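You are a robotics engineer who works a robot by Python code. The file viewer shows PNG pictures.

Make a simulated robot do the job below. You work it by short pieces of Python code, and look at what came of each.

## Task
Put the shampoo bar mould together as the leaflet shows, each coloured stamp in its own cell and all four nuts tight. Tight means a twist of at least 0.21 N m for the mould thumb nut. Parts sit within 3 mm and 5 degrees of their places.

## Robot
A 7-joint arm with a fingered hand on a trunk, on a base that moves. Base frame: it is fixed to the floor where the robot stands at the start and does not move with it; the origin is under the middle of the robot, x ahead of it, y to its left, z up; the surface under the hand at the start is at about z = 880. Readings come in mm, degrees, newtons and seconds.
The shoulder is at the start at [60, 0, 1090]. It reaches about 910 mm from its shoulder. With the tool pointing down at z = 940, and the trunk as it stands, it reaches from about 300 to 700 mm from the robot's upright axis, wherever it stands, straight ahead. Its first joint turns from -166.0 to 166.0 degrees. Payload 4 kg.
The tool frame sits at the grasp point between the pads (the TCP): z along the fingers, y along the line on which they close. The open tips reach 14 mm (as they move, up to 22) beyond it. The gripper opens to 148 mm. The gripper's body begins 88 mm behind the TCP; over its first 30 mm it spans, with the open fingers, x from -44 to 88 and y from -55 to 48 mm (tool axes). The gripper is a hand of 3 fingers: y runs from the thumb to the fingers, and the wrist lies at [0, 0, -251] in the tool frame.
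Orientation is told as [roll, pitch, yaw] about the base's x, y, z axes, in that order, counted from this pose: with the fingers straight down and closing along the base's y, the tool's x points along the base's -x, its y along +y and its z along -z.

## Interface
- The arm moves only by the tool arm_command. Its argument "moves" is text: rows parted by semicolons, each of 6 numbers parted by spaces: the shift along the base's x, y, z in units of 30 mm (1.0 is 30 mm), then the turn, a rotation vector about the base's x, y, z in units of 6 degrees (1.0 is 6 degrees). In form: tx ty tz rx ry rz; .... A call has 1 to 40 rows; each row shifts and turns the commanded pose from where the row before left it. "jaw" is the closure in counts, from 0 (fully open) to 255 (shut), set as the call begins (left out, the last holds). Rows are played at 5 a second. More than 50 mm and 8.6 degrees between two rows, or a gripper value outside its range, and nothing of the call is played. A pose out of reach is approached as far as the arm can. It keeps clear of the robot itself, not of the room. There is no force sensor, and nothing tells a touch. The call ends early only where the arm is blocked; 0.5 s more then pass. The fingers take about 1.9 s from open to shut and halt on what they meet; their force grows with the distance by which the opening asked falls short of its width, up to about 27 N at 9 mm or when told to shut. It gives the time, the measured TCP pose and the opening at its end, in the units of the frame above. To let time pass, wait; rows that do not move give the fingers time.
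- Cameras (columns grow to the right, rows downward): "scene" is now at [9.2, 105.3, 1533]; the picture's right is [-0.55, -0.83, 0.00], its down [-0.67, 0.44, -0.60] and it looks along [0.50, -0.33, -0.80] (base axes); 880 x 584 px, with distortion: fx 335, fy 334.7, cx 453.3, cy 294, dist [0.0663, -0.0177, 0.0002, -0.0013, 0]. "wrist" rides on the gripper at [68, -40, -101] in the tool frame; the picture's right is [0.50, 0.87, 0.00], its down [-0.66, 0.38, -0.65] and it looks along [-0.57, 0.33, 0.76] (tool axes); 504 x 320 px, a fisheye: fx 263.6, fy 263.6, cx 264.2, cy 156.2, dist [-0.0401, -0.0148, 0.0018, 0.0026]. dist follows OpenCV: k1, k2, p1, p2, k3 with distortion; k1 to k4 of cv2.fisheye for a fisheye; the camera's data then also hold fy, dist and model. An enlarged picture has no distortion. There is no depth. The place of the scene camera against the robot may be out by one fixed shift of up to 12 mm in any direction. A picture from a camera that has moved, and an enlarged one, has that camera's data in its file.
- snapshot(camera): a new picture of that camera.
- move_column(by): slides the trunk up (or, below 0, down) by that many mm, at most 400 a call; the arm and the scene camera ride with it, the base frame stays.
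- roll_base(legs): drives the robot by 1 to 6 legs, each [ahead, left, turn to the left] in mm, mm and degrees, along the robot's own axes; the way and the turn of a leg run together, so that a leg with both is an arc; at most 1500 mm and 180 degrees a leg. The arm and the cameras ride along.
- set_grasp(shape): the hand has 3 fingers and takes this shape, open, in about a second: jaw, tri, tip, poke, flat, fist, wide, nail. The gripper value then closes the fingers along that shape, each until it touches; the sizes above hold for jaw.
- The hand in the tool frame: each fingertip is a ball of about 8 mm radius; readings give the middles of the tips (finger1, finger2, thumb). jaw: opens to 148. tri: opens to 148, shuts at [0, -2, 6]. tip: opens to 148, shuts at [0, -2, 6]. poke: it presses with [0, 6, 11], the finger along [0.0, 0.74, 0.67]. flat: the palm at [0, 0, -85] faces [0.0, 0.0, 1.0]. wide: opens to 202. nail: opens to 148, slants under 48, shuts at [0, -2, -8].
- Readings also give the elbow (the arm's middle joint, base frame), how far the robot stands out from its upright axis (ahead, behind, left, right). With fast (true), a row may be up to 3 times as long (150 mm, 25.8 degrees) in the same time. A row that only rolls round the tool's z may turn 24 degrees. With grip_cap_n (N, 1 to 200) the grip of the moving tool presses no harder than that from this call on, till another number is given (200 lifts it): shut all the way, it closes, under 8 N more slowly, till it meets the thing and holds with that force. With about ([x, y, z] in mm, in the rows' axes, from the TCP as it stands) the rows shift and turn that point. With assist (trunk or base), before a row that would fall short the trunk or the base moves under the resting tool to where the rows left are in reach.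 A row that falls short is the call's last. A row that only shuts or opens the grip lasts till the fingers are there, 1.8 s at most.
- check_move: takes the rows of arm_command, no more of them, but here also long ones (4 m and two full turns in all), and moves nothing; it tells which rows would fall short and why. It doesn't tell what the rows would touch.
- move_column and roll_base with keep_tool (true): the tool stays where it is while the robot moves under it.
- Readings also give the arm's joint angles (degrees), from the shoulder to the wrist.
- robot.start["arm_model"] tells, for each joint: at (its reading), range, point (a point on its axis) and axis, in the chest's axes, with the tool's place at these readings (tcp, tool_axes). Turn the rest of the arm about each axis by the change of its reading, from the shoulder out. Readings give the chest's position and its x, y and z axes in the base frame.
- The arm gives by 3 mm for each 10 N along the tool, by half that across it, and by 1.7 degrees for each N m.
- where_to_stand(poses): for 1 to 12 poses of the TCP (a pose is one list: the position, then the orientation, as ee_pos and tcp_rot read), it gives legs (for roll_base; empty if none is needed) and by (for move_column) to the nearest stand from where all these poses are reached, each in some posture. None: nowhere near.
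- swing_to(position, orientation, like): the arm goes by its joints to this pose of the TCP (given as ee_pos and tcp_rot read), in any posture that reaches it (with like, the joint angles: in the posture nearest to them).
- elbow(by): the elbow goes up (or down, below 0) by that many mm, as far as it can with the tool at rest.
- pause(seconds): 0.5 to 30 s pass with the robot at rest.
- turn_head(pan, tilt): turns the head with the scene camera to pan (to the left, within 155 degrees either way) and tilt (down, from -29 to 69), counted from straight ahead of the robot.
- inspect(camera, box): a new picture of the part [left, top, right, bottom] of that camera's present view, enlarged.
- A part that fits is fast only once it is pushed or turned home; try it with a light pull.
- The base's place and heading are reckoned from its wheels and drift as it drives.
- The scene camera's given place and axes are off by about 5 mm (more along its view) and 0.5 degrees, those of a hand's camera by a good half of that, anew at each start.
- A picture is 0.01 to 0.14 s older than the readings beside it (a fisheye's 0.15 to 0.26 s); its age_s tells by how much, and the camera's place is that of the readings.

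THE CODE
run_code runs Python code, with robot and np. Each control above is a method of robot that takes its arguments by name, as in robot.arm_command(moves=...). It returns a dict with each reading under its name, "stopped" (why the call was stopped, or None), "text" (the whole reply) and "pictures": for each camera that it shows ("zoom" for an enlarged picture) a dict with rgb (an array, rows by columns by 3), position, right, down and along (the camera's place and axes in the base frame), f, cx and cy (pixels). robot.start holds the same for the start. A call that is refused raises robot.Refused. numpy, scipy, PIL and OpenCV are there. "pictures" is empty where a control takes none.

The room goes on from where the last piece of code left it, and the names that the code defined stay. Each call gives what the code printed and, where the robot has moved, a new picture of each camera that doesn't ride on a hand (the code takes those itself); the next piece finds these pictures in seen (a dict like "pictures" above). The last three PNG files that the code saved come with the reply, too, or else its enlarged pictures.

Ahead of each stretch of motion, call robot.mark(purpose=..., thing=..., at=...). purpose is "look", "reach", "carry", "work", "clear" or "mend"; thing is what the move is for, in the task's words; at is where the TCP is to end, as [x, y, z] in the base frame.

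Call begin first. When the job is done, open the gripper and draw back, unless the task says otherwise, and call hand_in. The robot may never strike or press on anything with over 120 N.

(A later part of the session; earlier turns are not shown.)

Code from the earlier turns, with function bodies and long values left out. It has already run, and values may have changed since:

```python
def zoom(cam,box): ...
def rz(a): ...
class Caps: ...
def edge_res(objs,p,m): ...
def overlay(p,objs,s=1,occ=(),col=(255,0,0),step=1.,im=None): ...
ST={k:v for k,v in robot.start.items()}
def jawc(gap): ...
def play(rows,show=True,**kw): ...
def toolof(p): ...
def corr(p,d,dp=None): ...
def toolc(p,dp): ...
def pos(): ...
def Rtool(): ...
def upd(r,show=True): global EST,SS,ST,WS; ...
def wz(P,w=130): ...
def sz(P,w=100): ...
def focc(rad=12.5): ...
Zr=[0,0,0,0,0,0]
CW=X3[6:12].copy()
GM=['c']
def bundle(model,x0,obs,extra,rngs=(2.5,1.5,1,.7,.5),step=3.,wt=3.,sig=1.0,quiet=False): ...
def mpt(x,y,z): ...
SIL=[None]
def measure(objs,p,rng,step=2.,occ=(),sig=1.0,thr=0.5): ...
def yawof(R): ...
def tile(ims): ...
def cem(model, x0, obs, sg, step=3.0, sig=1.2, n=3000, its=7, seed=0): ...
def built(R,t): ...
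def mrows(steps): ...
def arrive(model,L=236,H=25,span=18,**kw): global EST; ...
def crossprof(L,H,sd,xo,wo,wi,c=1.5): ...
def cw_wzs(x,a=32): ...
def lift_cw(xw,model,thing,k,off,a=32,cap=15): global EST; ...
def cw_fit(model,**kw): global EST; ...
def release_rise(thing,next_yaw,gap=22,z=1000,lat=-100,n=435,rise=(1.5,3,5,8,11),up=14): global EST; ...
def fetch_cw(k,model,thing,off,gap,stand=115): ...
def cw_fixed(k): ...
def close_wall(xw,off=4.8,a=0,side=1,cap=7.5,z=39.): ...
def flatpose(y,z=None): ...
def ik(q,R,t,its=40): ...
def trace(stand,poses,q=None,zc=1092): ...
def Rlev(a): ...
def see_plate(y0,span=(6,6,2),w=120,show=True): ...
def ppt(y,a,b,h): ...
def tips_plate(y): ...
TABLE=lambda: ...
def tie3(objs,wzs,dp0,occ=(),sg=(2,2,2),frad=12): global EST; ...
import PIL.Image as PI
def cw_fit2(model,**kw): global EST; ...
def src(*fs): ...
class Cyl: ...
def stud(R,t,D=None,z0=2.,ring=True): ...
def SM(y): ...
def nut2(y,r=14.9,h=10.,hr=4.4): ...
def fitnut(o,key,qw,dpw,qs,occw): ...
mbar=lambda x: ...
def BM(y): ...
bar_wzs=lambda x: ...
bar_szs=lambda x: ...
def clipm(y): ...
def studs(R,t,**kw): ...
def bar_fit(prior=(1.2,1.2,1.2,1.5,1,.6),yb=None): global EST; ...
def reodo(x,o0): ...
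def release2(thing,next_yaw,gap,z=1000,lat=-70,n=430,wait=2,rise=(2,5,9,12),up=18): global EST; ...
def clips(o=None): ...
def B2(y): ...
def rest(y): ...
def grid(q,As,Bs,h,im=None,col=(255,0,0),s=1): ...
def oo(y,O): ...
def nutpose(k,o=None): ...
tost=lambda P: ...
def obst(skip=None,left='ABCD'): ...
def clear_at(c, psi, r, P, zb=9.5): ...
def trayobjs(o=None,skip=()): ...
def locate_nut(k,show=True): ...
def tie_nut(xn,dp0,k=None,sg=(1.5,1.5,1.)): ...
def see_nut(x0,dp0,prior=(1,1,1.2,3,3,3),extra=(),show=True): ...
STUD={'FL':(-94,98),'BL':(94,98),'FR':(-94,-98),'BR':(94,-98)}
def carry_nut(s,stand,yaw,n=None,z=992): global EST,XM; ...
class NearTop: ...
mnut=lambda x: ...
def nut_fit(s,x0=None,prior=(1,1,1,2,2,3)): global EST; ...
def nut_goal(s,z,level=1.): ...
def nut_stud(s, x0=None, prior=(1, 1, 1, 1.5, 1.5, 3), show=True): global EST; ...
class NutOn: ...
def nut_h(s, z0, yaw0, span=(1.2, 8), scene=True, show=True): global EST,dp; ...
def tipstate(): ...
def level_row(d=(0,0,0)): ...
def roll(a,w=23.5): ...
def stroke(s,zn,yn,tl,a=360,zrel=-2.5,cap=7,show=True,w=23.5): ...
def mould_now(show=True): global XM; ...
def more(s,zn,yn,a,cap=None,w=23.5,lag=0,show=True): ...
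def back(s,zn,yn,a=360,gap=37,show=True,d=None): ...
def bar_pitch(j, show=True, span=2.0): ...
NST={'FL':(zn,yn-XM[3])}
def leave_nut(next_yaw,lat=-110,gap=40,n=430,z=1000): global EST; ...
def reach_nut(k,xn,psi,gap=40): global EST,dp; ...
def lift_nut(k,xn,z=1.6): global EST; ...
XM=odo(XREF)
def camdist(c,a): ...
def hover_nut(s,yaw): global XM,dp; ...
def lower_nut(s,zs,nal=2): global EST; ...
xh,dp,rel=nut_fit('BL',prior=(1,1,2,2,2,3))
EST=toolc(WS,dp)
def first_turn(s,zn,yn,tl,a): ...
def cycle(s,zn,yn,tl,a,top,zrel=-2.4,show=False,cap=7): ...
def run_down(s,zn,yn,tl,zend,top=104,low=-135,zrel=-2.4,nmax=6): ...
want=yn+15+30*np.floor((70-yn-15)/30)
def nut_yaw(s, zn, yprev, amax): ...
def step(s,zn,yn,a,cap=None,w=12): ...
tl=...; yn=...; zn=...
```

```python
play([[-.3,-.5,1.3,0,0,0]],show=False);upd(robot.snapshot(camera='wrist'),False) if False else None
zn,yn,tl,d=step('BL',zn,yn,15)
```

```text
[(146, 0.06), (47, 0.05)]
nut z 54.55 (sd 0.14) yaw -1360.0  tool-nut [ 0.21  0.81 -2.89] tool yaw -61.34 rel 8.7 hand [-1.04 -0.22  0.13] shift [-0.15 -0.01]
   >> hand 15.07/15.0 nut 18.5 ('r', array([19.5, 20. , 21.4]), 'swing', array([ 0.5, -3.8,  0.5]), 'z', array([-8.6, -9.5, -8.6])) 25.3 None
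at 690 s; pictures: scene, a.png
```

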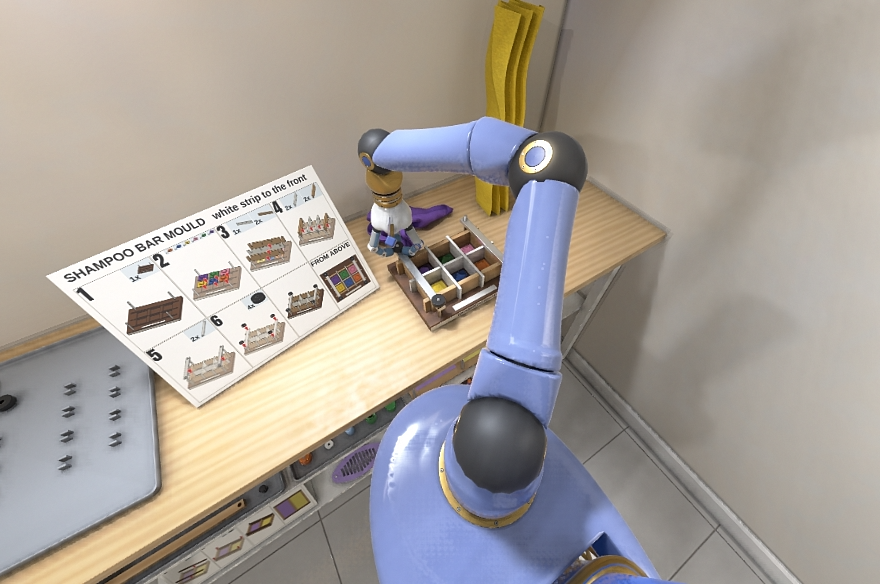

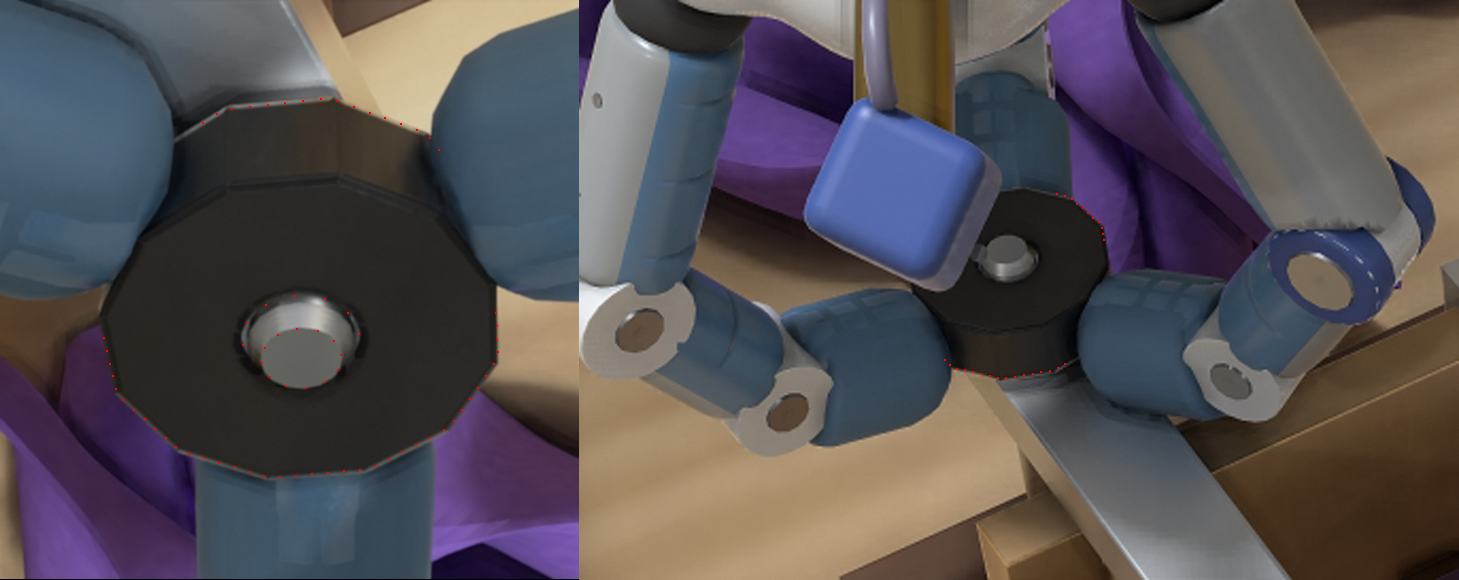

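```python
def nut_yaw(s,zn,yprev,amax,show=True):
    global EST,dp
    EST=toolc(WS,dp);P=mpt(*STUD[s],zn);O_=focc(9.3);GM[0]='h';SIL[0]=None;pw=wz(P+[0,0,5],90)
    M=lambda y:[NutOn(np.r_[P[:2],P[2]+y[0],0,0,y[1]],66.5-zn-y[0])];cw=lambda y:corr(pw,CW,np.r_[y[2:5],dp[3:]]);obs=[(cw,O_)]
    y1=cem(M,np.r_[0,yprev-amax/2,dp[:3]],obs,[.3,5,1,1,.6],step=1.,n=1500);res=[]
    for d in np.arange(-12,13,6):
        y0=y1.copy();y0[1]+=d;y,sd=bundle(M,y0,obs,lambda y:(y-y0)/np.array([.5,30,1,1,.5]),(.8,.6,.4,.3),.7,quiet=True)
        r=edge_res(M(y),cw(y),measure(M(y),cw(y),.5,.7,O_,1.));res.append((float(np.exp(-(r/.12)**2).sum()),y))
    sc,y=max(res,key=lambda t:t[0]);dp=np.r_[y[2:5],dp[3:]];EST=toolc(WS,dp);tl=pos()-P-[0,0,y[0]]
    print('nut z %.2f yaw %.1f rel %.1f'%(zn+y[0],y[1],(yawof(Rtool())-y[1])%30),'tool-nut',tl.round(2),[(round(a),round(b[1]%30,1)) for a,b in res])
    if show: tile([overlay(cw(y),M(y),1.15,O_,step=1.2),PI.fromarray(sz(P+[0,0,3],40)['rgb'])]).save('a.png')
    return zn+y[0],y[1],tl
zn,yn,tl=nut_yaw('BL',zn,yn,0)
for i in range(3):
    zn,yn,tl,d=step('BL',zn,yn,20)
    if d<17.5: break
```

```text
nut z 54.58 yaw -1361.4 rel 10.1 tool-nut [ 0.02  0.86 -2.72] [(104, np.float64(17.8)), (110, np.float64(18.6)), (110, np.float64(18.6)), (109, np.float64(18.6)), (78, np.float64(25.4))]
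nut z 54.50 yaw -1381.3 rel 9.9 tool-nut [ 0.1   0.69 -2.52] [(106, np.float64(28.7)), (107, np.float64(28.7)), (105, np.float64(28.8)), (90, np.float64(1.7)), (79, np.float64(20.8))]
   >> hand 20.12/20.1 nut 19.9 ('r', array([19.5, 20. , 19.5]), 'swing', array([ 0.5, -3.8,  0.9]), 'z', array([-8.6, -9.5, -8.7])) 25.2 None
nut z 54.43 yaw -1400.9 rel 9.4 tool-nut [ 0.28  0.61 -2.28] [(120, np.float64(9.1)), (120, np.float64(9.1)), (118, np.float64(8.9)), (74, np.float64(17.9)), (116, np.float64(8.6))]
   >> hand 20.05/20.1 nut 19.6 ('r', array([19.5, 20. , 20.7]), 'swing', array([ 0.5, -3.8,  1.9]), 'z', array([-8.6, -9.5, -9. ])) 25.2 None
nut z 54.30 yaw -1419.1 rel 8.0 tool-nut [ 0.23  0.32 -2.15] [(92, np.float64(17.9)), (101, np.float64(20.9)), (99, np.float64(21.0)), (101, np.float64(21.3)), (78, np.float64(7.6))]
   >> hand 19.59/19.6 nut 18.1 ('r', array([19.5, 20.6, 20.4]), 'swing', array([ 0.5, -6.3,  1.1]), 'z', array([-8.6, -9. , -9.2])) 24.9 None
at 693 s; pictures: scene, a.png
```

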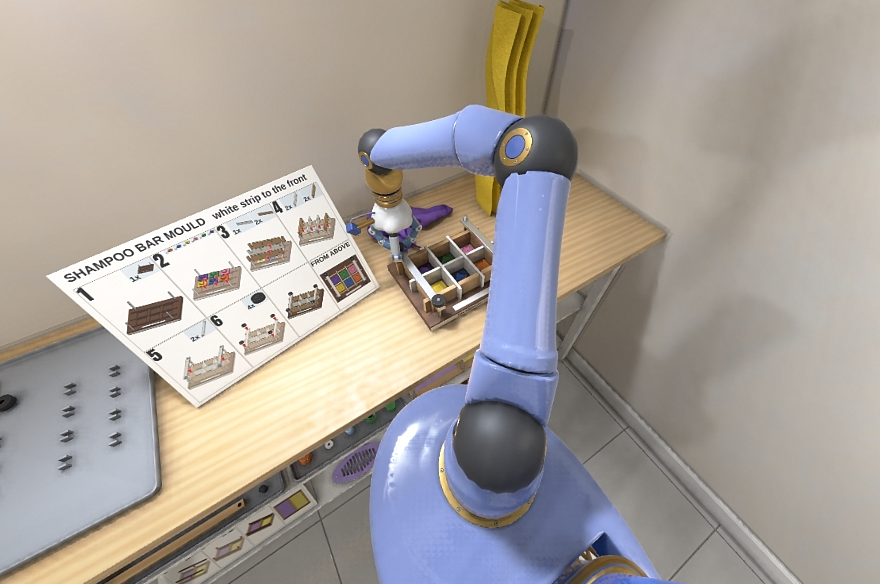

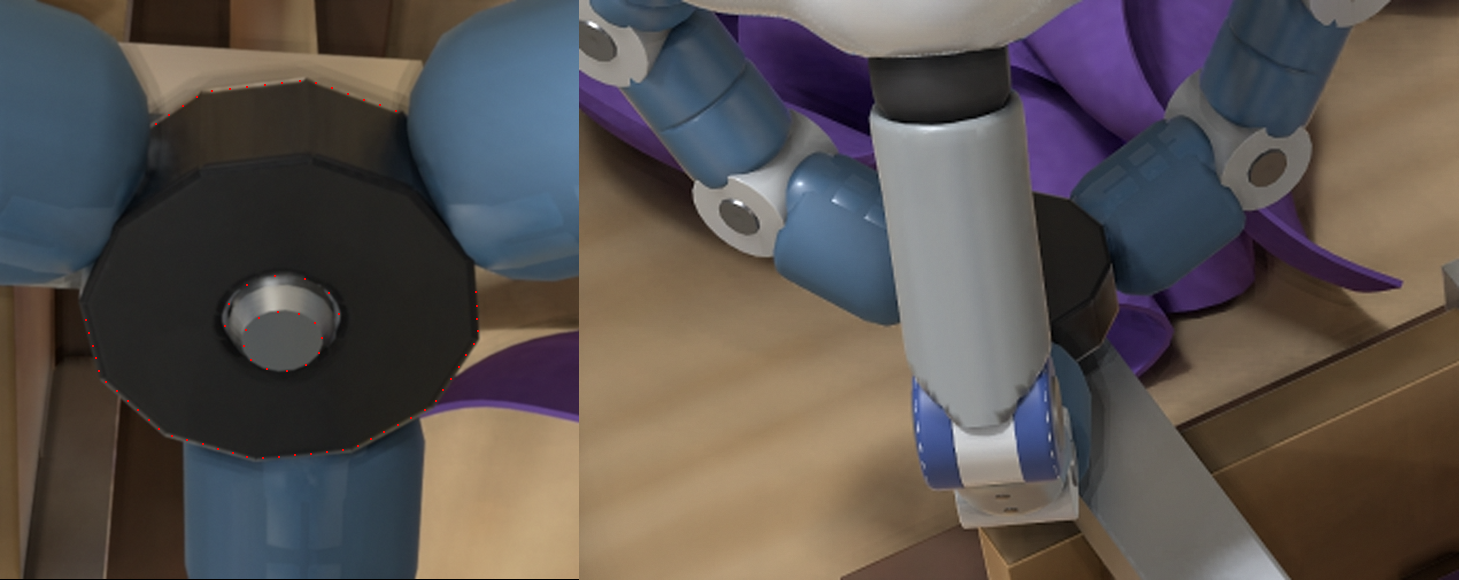

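```python
def regrip(s,zn,yn,top,cap,a,zrel=-1.9):
    y=yawof(Rtool());y=y-360 if (y>60 and ST['joint angles'][6]>60) else y
    want=yn+15+30*np.floor((top-yn-15)/30);play([Zr]+roll(want-y)+[Zr,Zr],jaw=jawc(37),show=False)
    z,y1,tl=nut_yaw(s,zn,yn,0,False);print('   sprang back %.1f'%((y1-yn+15)%30-15));yn=yn+(y1-yn+15)%30-15
    r0=level_row([-tl[0],-tl[1],zrel-tl[2]]);r0[5]+=np.clip(15-(yawof(Rtool())-yn)%30,-6,6)
    play([r0,Zr,Zr],jaw=255,grip_cap_n=cap,show=False)
    return step(s,z,yn,a)
zn,yn,tl,d=regrip('BL',zn,yn,75,16,24)
zn,yn,tl,d=step('BL',zn,yn,20)
```

```text
nut z 54.56 yaw -1418.1 rel 13.8 tool-nut [-1.21 -0.87 -0.7 ] [(90, np.float64(15.5)), (111, np.float64(21.6)), (118, np.float64(21.9)), (116, np.float64(21.9)), (108, np.float64(23.8))]
   sprang back 1.0
nut z 54.34 yaw -1437.0 rel 10.1 tool-nut [ 0.25  0.42 -1.76] [(105, np.float64(2.8)), (105, np.float64(2.9)), (105, np.float64(3.0)), (105, np.float64(2.8)), (74, np.float64(15.7))]
   >> hand 23.57/23.7 nut 19.0 ('r', array([20.2, 19. , 20.6]), 'swing', array([-1.3, -2.1, -2.2]), 'z', array([-8.4, -9.2, -9.3])) 25.2 None
nut z 54.37 yaw -1454.5 rel 7.5 tool-nut [ 0.57  0.36 -2.23] [(100, np.float64(14.4)), (104, np.float64(15.4)), (104, np.float64(15.5)), (101, np.float64(16.0)), (71, np.float64(29.0))]
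   >> hand 20.07/20.0 nut 17.4 ('r', array([20.2, 18.2, 20.6]), 'swing', array([-1.3, -4.9, -2.2]), 'z', array([-8.4, -9.6, -9.3])) 25.3 None
at 700 s; pictures: scene, a.png
```

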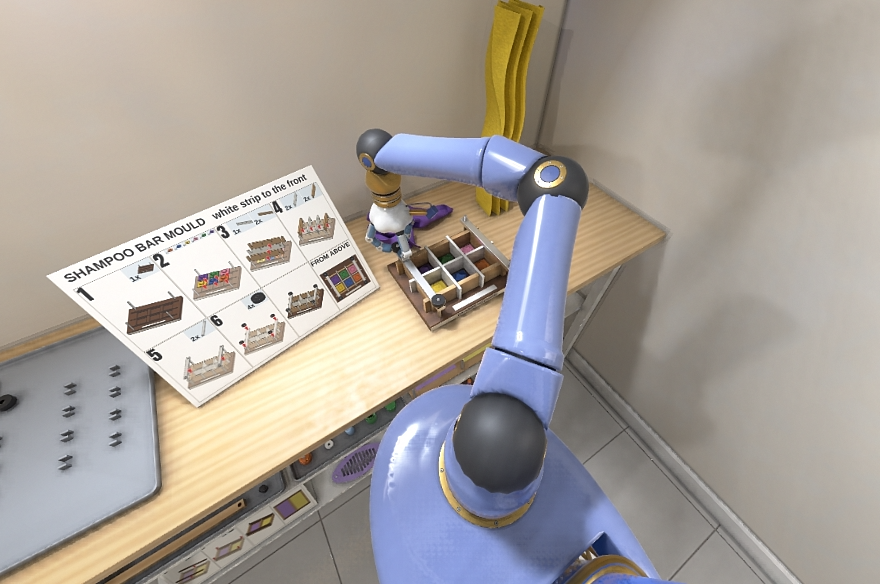

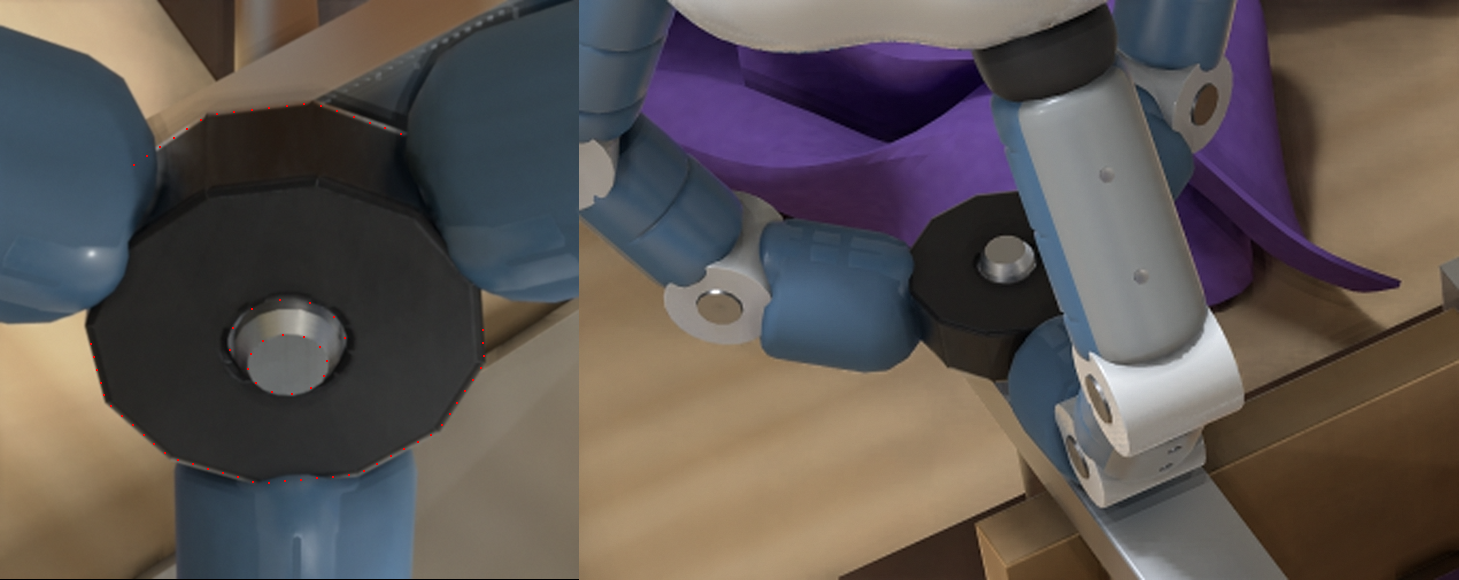

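```python
for i in range(3):
    zn,yn,tl,d=step('BL',zn,yn,20)
    if d<14: break
y=mould_now()
```

```text
nut z 54.31 yaw -1470.3 rel 3.8 tool-nut [ 0.63  0.41 -2.37] [(99, np.float64(28.2)), (101, np.float64(29.6)), (101, np.float64(29.7)), (87, np.float64(3.3)), (71, np.float64(17.3))]
   >> hand 19.53/19.5 nut 15.8 ('r', array([20.2, 18.2, 20.6]), 'swing', array([-1.3, -4.9, -2.2]), 'z', array([-8.4, -9.6, -9.3])) 25.6 None
nut z 54.25 yaw -1486.7 rel 29.9 tool-nut [ 0.89  0.47 -2.77] [(101, np.float64(12.4)), (103, np.float64(13.3)), (100, np.float64(14.2)), (89, np.float64(17.4)), (72, np.float64(1.6))]
   >> hand 20.22/20.2 nut 16.3 ('r', array([20.2, 18.2, 20.6]), 'swing', array([-1.3, -4.9,  1.1]), 'z', array([-8.4, -9.6, -9.3])) 25.7 None
nut z 54.15 yaw -1485.5 rel 8.9 tool-nut [ 2.93  0.93 -2.98] [(102, np.float64(16.1)), (79, np.float64(28.8)), (103, np.float64(12.4)), (115, np.float64(14.3)), (115, np.float64(14.5))]
   >> hand 19.90/20.1 nut -1.1 ('r', array([18.8, 16.4, 22. ]), 'swing', array([15.4,  0.8,  1. ]), 'z', array([-9.4, -9.8, -8.7])) 25.0 None
mould moved [-0.24  0.1   0.    0.13]
at 703 s; pictures: scene, a.png, b.png
```

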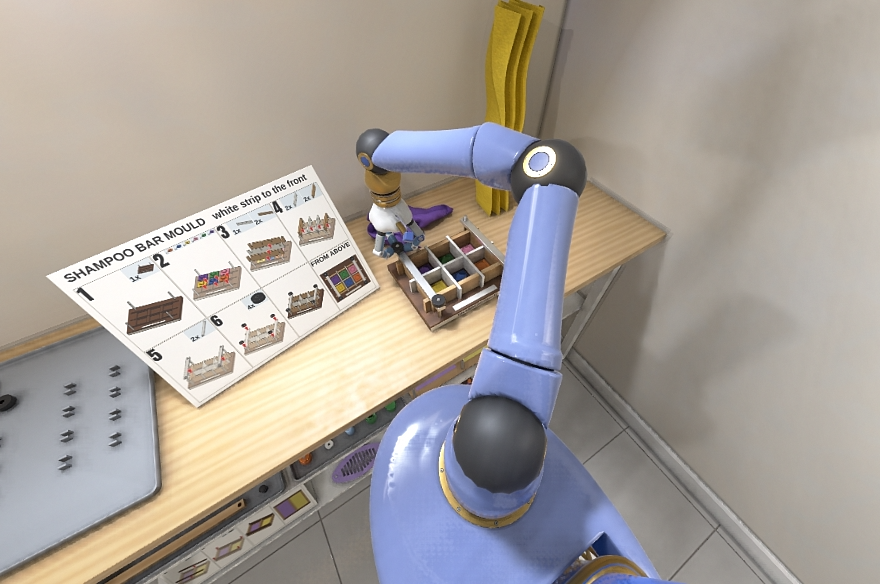

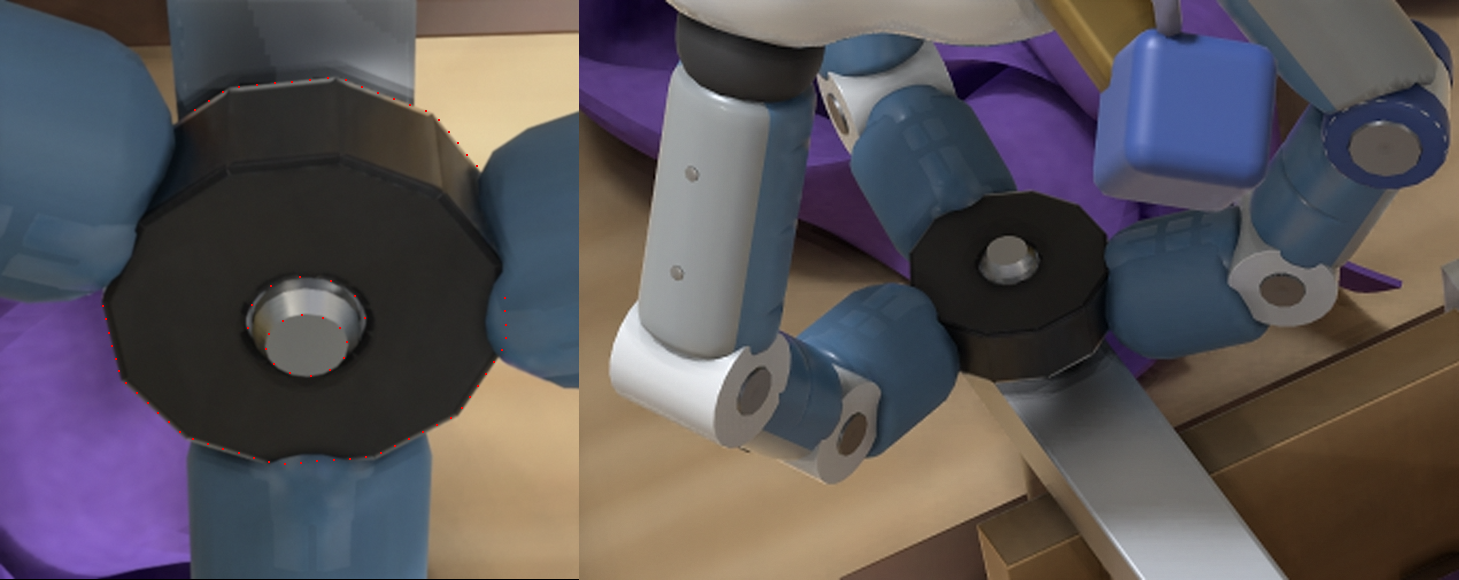

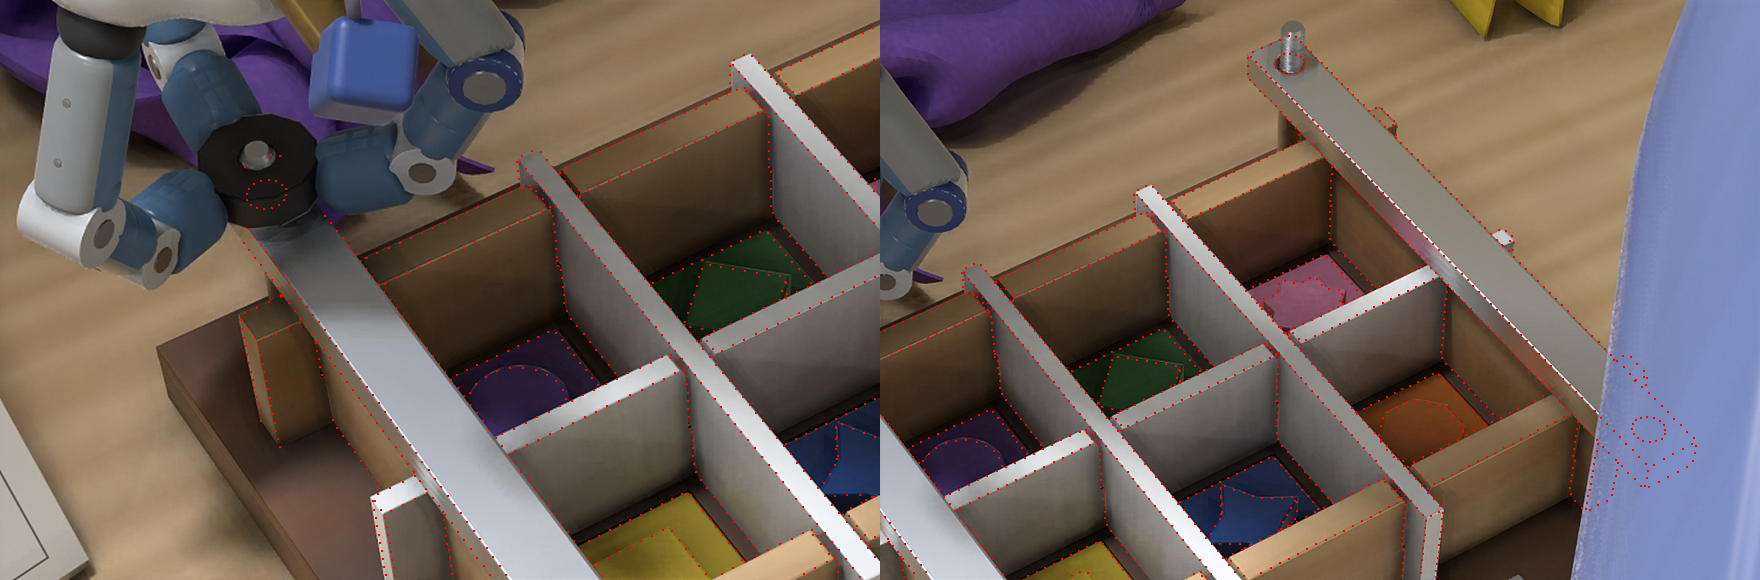

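```python
def wrist_ref():
    return [corr(zoom('wrist',b),CW) for b in ([20,0,200,180],[170,0,350,180],[320,0,500,180])]
def true_yaw(pw=None,show=False):
    # hand pose from the mould's edges in the hand camera
    pw=pw or wrist_ref();ob=built(rz(XM[3]),XM[:3]);O_=focc(13)+[Caps(pos()+[0,0,4],pos()+[0,0,8],18)];GM[0]='h';SIL[0]=None;d0=np.r_[dp[:3],0,0,0]
    y,sd=bundle(lambda y:ob,d0,[((lambda y,q=q:corr(q,CW,y)),O_) for q in pw],lambda y:(y-d0)/np.array([1.5,1.5,1,.2,.2,1.]),(1.5,1,.6,.4),1.5,quiet=True)
    R,t=toolc(WS,y);print('true yaw %.2f (sd %.2f) read %.2f/%.1f'%(yawof(R),sd[5],yawof(toolof(WS)[0]),ST['tcp_rot'][2]),t.round(2),'q7',ST['joint angles'][6])
    if show: tile([overlay(corr(q,CW,y),ob,1.2,O_,step=2.5) for q in pw]).save('b.png')
    return yawof(R)
ya=true_yaw(show=True)
play([Zr,Zr,Zr],jaw=jawc(38),show=False);yb=true_yaw();print('sprang',ya-yb,'twist',(ya-yb)/1.7)
zn,y1,tl=nut_yaw('BL',zn,yn,0)
```

```text
true yaw -36.68 (sd 0.01) read -36.61/-36.8 [ 486.14 -734.11  951.19] q7 -30.0
true yaw -36.93 (sd 0.01) read -36.89/-36.9 [ 484.42 -734.22  950.88] q7 -29.8
sprang 0.24229036334758547 twist 0.1425237431456385
nut z 54.19 yaw -1485.2 rel 8.3 tool-nut [ 0.91  0.83 -3.03] [(102, np.float64(9.6)), (119, np.float64(13.8)), (118, np.float64(14.2)), (122, np.float64(14.8)), (103, np.float64(18.0))]
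at 705 s; pictures: scene, b.png, a.png
```

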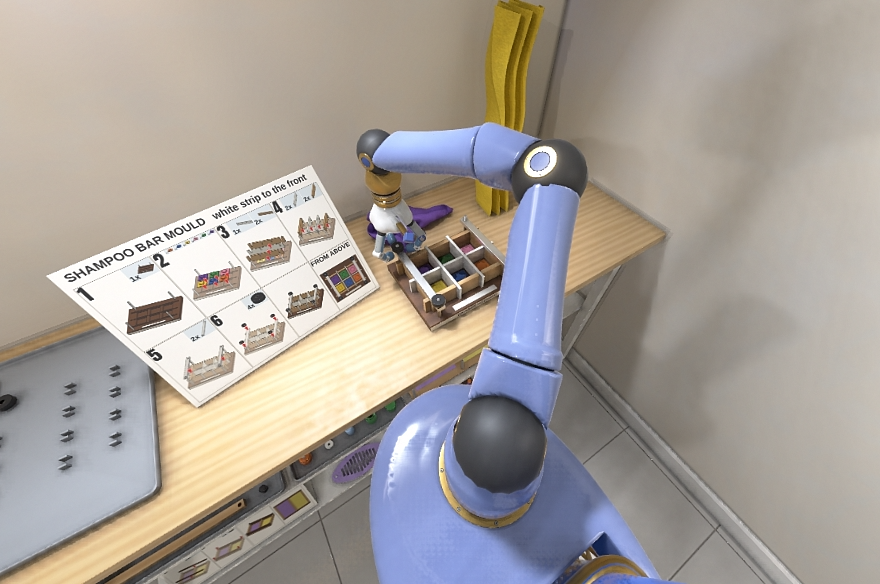

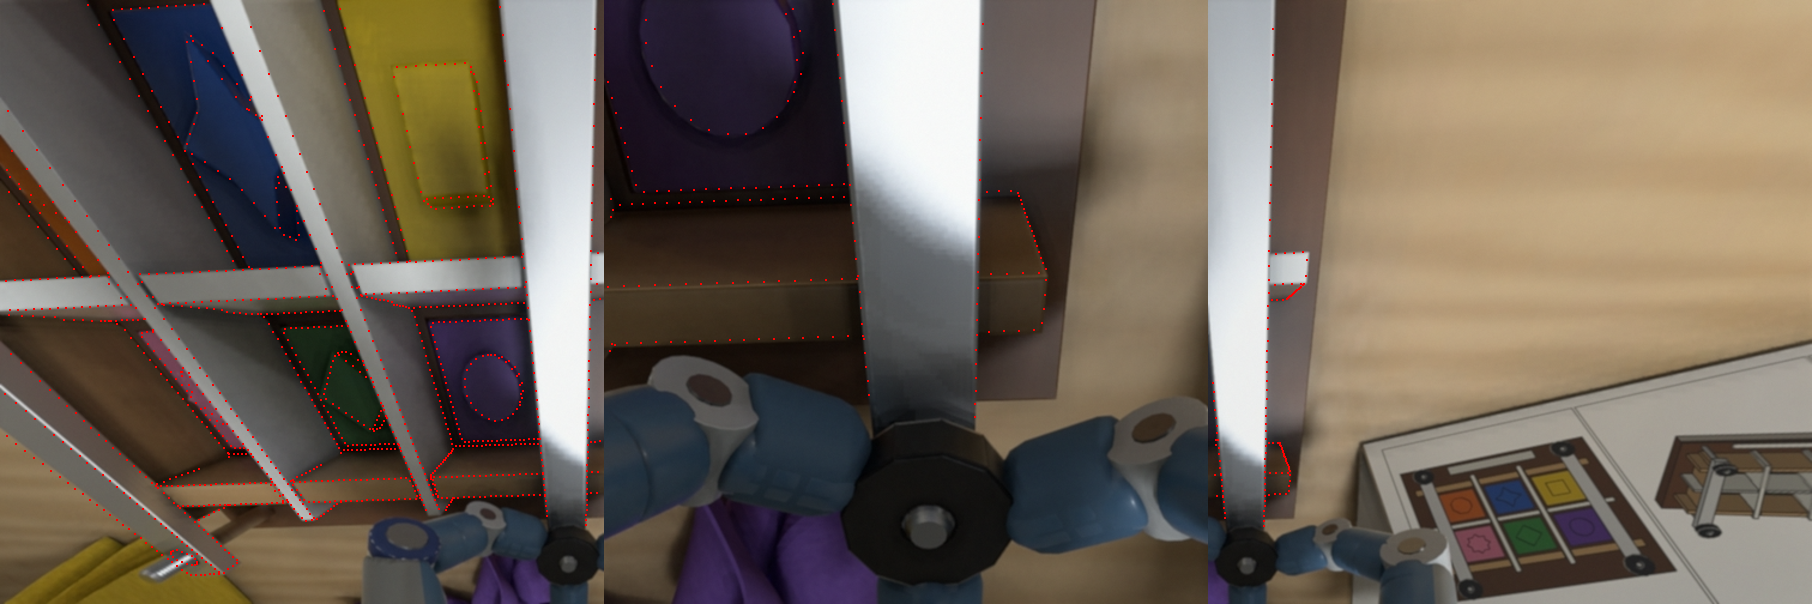

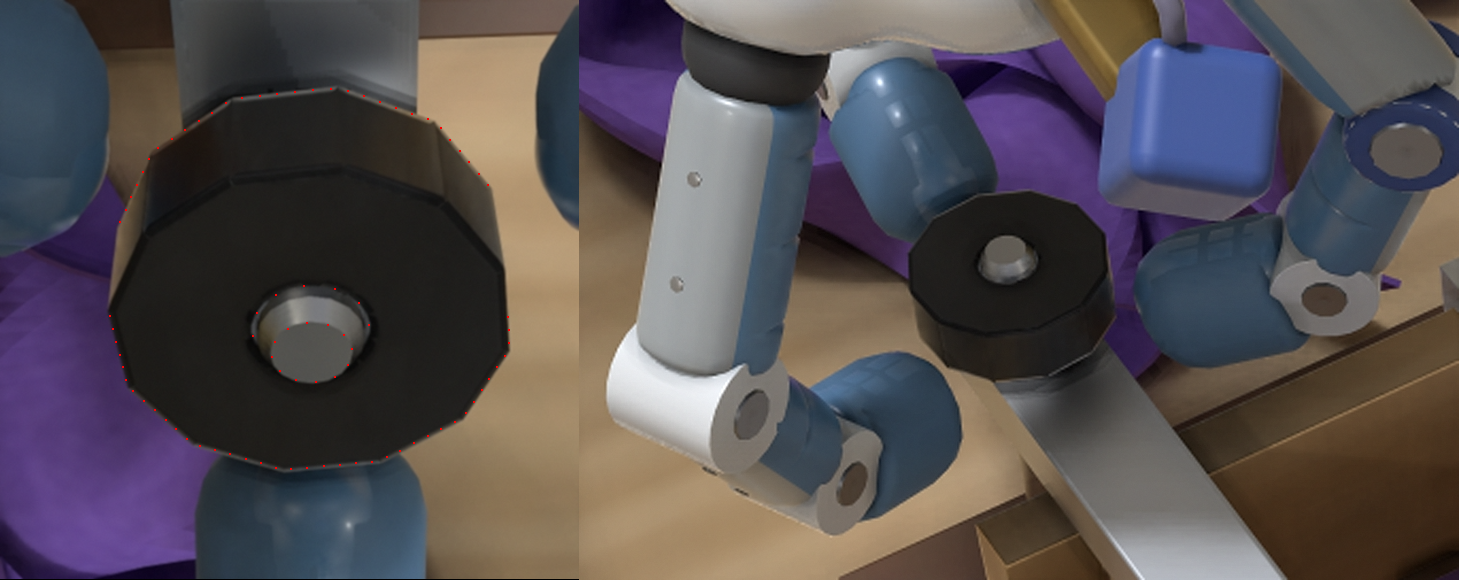

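```python
yn=yn+(y1-yn+15)%30-15
def heave(s,zn,yn,tl,a=22,cap=200,rel=19,zrel=-2.3,top=None,w=23.5):
    y=yawof(Rtool());d=(rel-(y-yn))%30
    if top is not None: d+=30*np.floor((top-y-d)/30)
    r0=level_row([-tl[0],-tl[1],zrel-tl[2]]);play([r0]+(roll(d) if d>8 else [[0,0,0,0,0,d]]),show=False)
    play([Zr,Zr,Zr],jaw=255,grip_cap_n=cap,show=False);print('gripped',tipstate(),'rel %.1f'%((yawof(Rtool())-yn)%30))
    play(roll(-a,w)+[Zr],show=False);ya=true_yaw();print(tipstate(),ST['stopped']);PI.fromarray(wz(mpt(*STUD[s],60),110)['rgb']).save('c.png')
    play([Zr,Zr],jaw=jawc(37),show=False);yb=true_yaw();z,y1,tl=nut_yaw(s,zn,yn,a);dn=(yn-y1+4)%30-4
    print('   >> nut turned %.1f of %.0f; wrist sprang %.2f = %.2f N m'%(dn,a,ya-yb,(ya-yb)/1.7));return z,yn-dn,tl,dn
zn,yn,tl,d=heave('BL',zn,yn,tl);y=mould_now(False)
```

```text
gripped ('r', array([17.4, 17.4, 18.2]), 'swing', array([-0.8, -1.1, -0.9]), 'z', array([ -9.7, -10.1,  -9.9])) rel 18.7
true yaw -48.27 (sd 0.01) read -48.29/-48.3 [ 482.78 -734.83  951.33] q7 -19.1
('r', array([16.6, 17.3, 18.2]), 'swing', array([-16.8, -16.4,  -0.9]), 'z', array([-9.9, -9.5, -9.9])) None
true yaw -48.46 (sd 0.01) read -48.48/-48.4 [ 483.7  -735.07  950.01] q7 -19.1
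nut z 54.24 yaw -1485.5 rel 27.0 tool-nut [-0.34  0.14 -2.37] [(113, np.float64(17.1)), (82, np.float64(4.4)), (128, np.float64(14.3)), (128, np.float64(14.5)), (127, np.float64(14.7))]
   >> nut turned 0.3 of 22; wrist sprang 0.20 = 0.12 N m
mould moved [-0.29  0.16  0.    0.13]
at 709 s; pictures: scene, c.png, a.png
```

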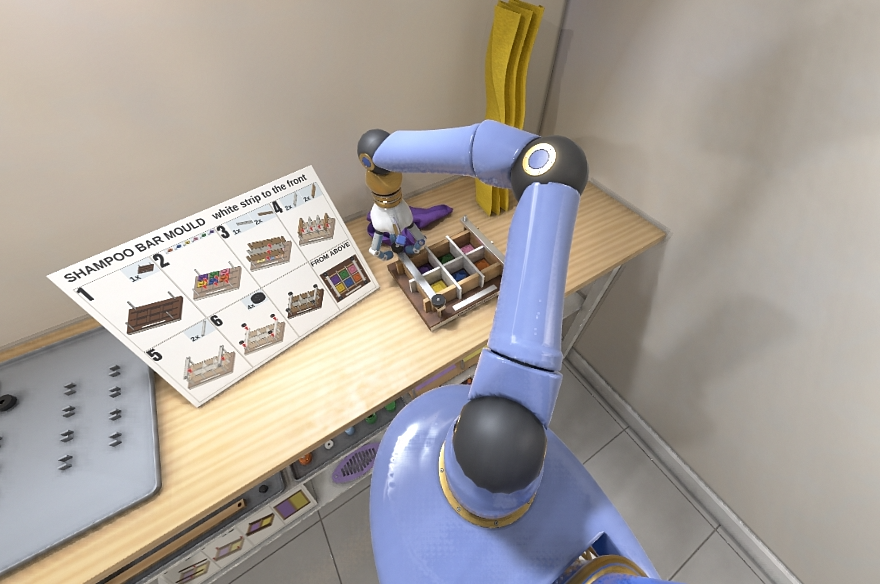

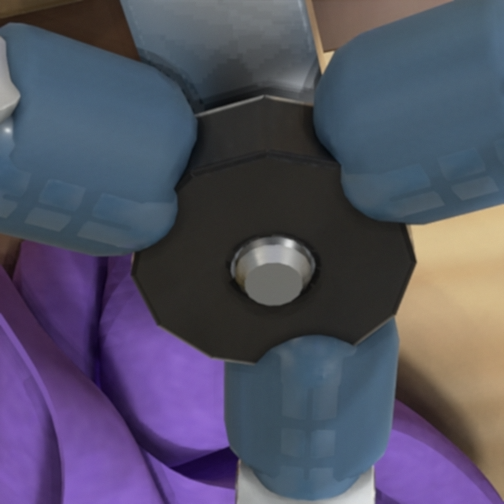

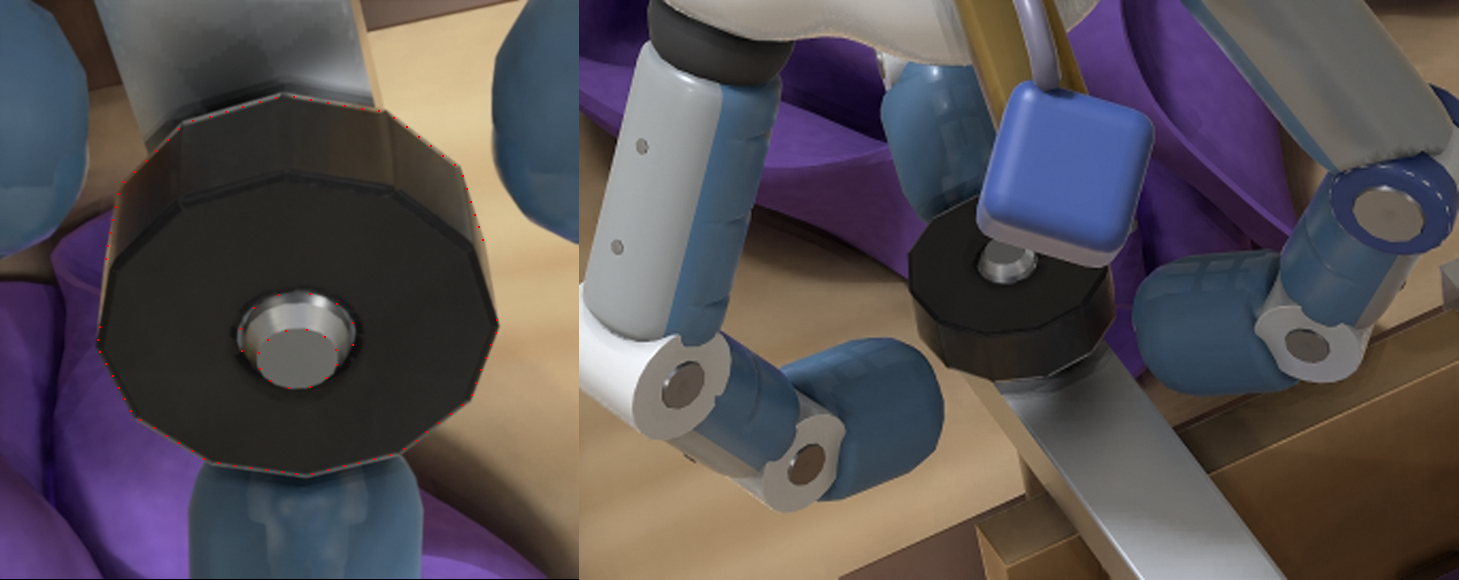

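```python
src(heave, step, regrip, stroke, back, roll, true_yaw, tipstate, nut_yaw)
print(NST, zn, yn, tl, pos(), XM)
```

```text
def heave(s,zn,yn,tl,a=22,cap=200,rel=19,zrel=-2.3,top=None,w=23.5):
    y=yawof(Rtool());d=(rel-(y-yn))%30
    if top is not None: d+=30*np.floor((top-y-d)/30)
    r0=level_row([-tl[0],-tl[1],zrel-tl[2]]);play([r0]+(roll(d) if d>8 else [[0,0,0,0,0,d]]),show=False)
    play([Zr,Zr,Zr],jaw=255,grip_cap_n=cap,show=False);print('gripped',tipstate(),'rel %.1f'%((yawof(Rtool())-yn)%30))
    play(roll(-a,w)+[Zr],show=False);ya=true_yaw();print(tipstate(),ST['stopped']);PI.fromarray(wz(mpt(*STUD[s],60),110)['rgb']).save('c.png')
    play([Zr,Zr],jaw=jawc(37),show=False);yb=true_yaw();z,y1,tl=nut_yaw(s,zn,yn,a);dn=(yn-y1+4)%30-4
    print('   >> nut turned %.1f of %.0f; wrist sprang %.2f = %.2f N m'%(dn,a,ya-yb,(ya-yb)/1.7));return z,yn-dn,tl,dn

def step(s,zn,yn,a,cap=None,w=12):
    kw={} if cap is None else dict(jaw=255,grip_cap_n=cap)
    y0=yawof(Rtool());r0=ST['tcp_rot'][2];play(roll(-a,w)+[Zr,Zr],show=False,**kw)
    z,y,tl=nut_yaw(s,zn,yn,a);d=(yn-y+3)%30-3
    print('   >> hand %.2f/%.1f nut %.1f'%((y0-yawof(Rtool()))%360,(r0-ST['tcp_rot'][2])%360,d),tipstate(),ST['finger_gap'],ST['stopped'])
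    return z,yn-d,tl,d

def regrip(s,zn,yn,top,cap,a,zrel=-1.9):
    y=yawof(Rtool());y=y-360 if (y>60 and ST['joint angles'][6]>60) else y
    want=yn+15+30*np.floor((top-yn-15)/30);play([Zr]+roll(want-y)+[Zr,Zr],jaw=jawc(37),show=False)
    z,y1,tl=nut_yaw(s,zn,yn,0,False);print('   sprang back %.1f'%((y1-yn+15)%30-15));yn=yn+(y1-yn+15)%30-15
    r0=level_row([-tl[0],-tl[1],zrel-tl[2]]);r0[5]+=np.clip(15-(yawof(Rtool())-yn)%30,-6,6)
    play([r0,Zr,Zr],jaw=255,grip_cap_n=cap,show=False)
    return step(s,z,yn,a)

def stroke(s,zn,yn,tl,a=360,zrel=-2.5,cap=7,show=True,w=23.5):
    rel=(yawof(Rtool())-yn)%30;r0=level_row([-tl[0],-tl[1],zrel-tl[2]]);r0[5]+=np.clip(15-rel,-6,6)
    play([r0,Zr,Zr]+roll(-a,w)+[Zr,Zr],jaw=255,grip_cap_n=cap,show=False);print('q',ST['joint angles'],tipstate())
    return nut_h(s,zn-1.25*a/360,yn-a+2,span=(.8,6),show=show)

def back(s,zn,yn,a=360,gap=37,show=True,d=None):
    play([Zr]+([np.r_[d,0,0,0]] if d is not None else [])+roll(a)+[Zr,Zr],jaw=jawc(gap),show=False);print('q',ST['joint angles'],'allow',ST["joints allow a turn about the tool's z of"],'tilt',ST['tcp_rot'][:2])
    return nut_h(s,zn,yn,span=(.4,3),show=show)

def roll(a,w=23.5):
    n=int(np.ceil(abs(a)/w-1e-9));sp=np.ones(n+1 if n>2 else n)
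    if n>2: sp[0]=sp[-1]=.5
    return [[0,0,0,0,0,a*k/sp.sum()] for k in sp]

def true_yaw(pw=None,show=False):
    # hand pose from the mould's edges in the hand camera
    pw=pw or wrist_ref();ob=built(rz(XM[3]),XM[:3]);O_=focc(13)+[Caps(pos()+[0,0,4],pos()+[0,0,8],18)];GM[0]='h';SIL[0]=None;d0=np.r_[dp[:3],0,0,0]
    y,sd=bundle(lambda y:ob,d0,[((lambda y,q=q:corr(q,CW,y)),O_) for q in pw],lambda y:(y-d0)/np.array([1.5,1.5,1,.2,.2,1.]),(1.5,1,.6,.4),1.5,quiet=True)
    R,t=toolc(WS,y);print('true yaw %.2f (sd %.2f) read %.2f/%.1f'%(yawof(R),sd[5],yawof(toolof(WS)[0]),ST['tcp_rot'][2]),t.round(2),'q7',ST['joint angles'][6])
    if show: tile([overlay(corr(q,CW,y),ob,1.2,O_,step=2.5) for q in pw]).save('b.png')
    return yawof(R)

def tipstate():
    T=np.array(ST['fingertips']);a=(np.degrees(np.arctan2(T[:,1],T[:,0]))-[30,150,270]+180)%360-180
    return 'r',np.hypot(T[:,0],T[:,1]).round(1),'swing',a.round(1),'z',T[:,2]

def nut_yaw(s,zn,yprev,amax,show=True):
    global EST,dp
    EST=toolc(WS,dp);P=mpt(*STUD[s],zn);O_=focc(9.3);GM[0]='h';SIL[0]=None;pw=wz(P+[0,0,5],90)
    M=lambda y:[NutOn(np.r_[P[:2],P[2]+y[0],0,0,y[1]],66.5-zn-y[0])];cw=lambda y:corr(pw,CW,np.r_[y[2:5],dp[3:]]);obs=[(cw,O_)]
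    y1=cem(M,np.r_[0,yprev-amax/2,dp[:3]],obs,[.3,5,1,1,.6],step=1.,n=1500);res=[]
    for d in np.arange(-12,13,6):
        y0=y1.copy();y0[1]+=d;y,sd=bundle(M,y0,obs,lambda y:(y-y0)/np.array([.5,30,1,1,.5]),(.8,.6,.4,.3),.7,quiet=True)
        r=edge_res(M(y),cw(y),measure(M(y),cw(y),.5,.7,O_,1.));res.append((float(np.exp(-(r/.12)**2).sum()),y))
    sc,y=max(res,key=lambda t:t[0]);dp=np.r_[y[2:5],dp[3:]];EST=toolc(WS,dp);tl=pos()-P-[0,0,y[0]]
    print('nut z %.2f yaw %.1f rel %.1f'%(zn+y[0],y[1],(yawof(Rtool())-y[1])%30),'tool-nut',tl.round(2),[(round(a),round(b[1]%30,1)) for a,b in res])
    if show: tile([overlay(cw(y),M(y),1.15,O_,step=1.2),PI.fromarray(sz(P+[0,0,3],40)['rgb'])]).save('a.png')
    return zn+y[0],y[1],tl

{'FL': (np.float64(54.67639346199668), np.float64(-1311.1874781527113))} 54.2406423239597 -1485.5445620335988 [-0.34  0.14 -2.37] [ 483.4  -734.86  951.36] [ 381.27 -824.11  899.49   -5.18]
at 709 s; pictures: none, as the robot has not moved
```

```python
robot.mark(purpose='work',thing='mould thumb nut',at=list(map(float,pos())))
print(ST['fingertips'],ST['joint angles'],(yawof(Rtool())-yn)%30)
zn,yn,tl,dn=heave('BL',zn,yn,tl,a=42,cap=200,rel=(yawof(Rtool())-yn)%30+.01)
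print(zn,yn,tl,ST['fingertips'])
```

```text
[[22.7, 13.0, -7.7], [-23.1, 13.4, -9.6], [-0.5, -25.8, -8.4]] [-126.2, -56.5, -109.4, 91.8, -55.4, 72.8, -19.1] 27.04890796459972
gripped ('r', array([19.5, 19.4, 18.4]), 'swing', array([0.1, 1.7, 0. ]), 'z', array([-9. , -8.8, -9.5])) rel 27.0
true yaw -89.80 (sd 0.02) read -90.05/-90.1 [ 485.78 -734.34  950.13] q7 19.2
('r', array([17.7, 19.4, 18.4]), 'swing', array([-28.4, -24.7,   0. ]), 'z', array([-10.1, -10.2,  -9.5])) None
true yaw -90.06 (sd 0.01) read -90.37/-90.4 [ 482.82 -735.24  951.88] q7 19.2
nut z 54.19 yaw -1516.2 rel 15.8 tool-nut [-1.17  0.49 -1.78] [(117, np.float64(13.8)), (116, np.float64(13.9)), (114, np.float64(14.3)), (92, np.float64(20.4)), (109, np.float64(12.2))]
   >> nut turned 0.7 of 42; wrist sprang 0.27 = 0.16 N m
54.193999002569306 -1486.2021601696083 [-1.17  0.49 -1.78] [[23.8, 13.4, -7.8], [-23.3, 14.3, -7.9], [1.1, -26.8, -9.8]]
at 714 s; pictures: scene, c.png, a.png
```

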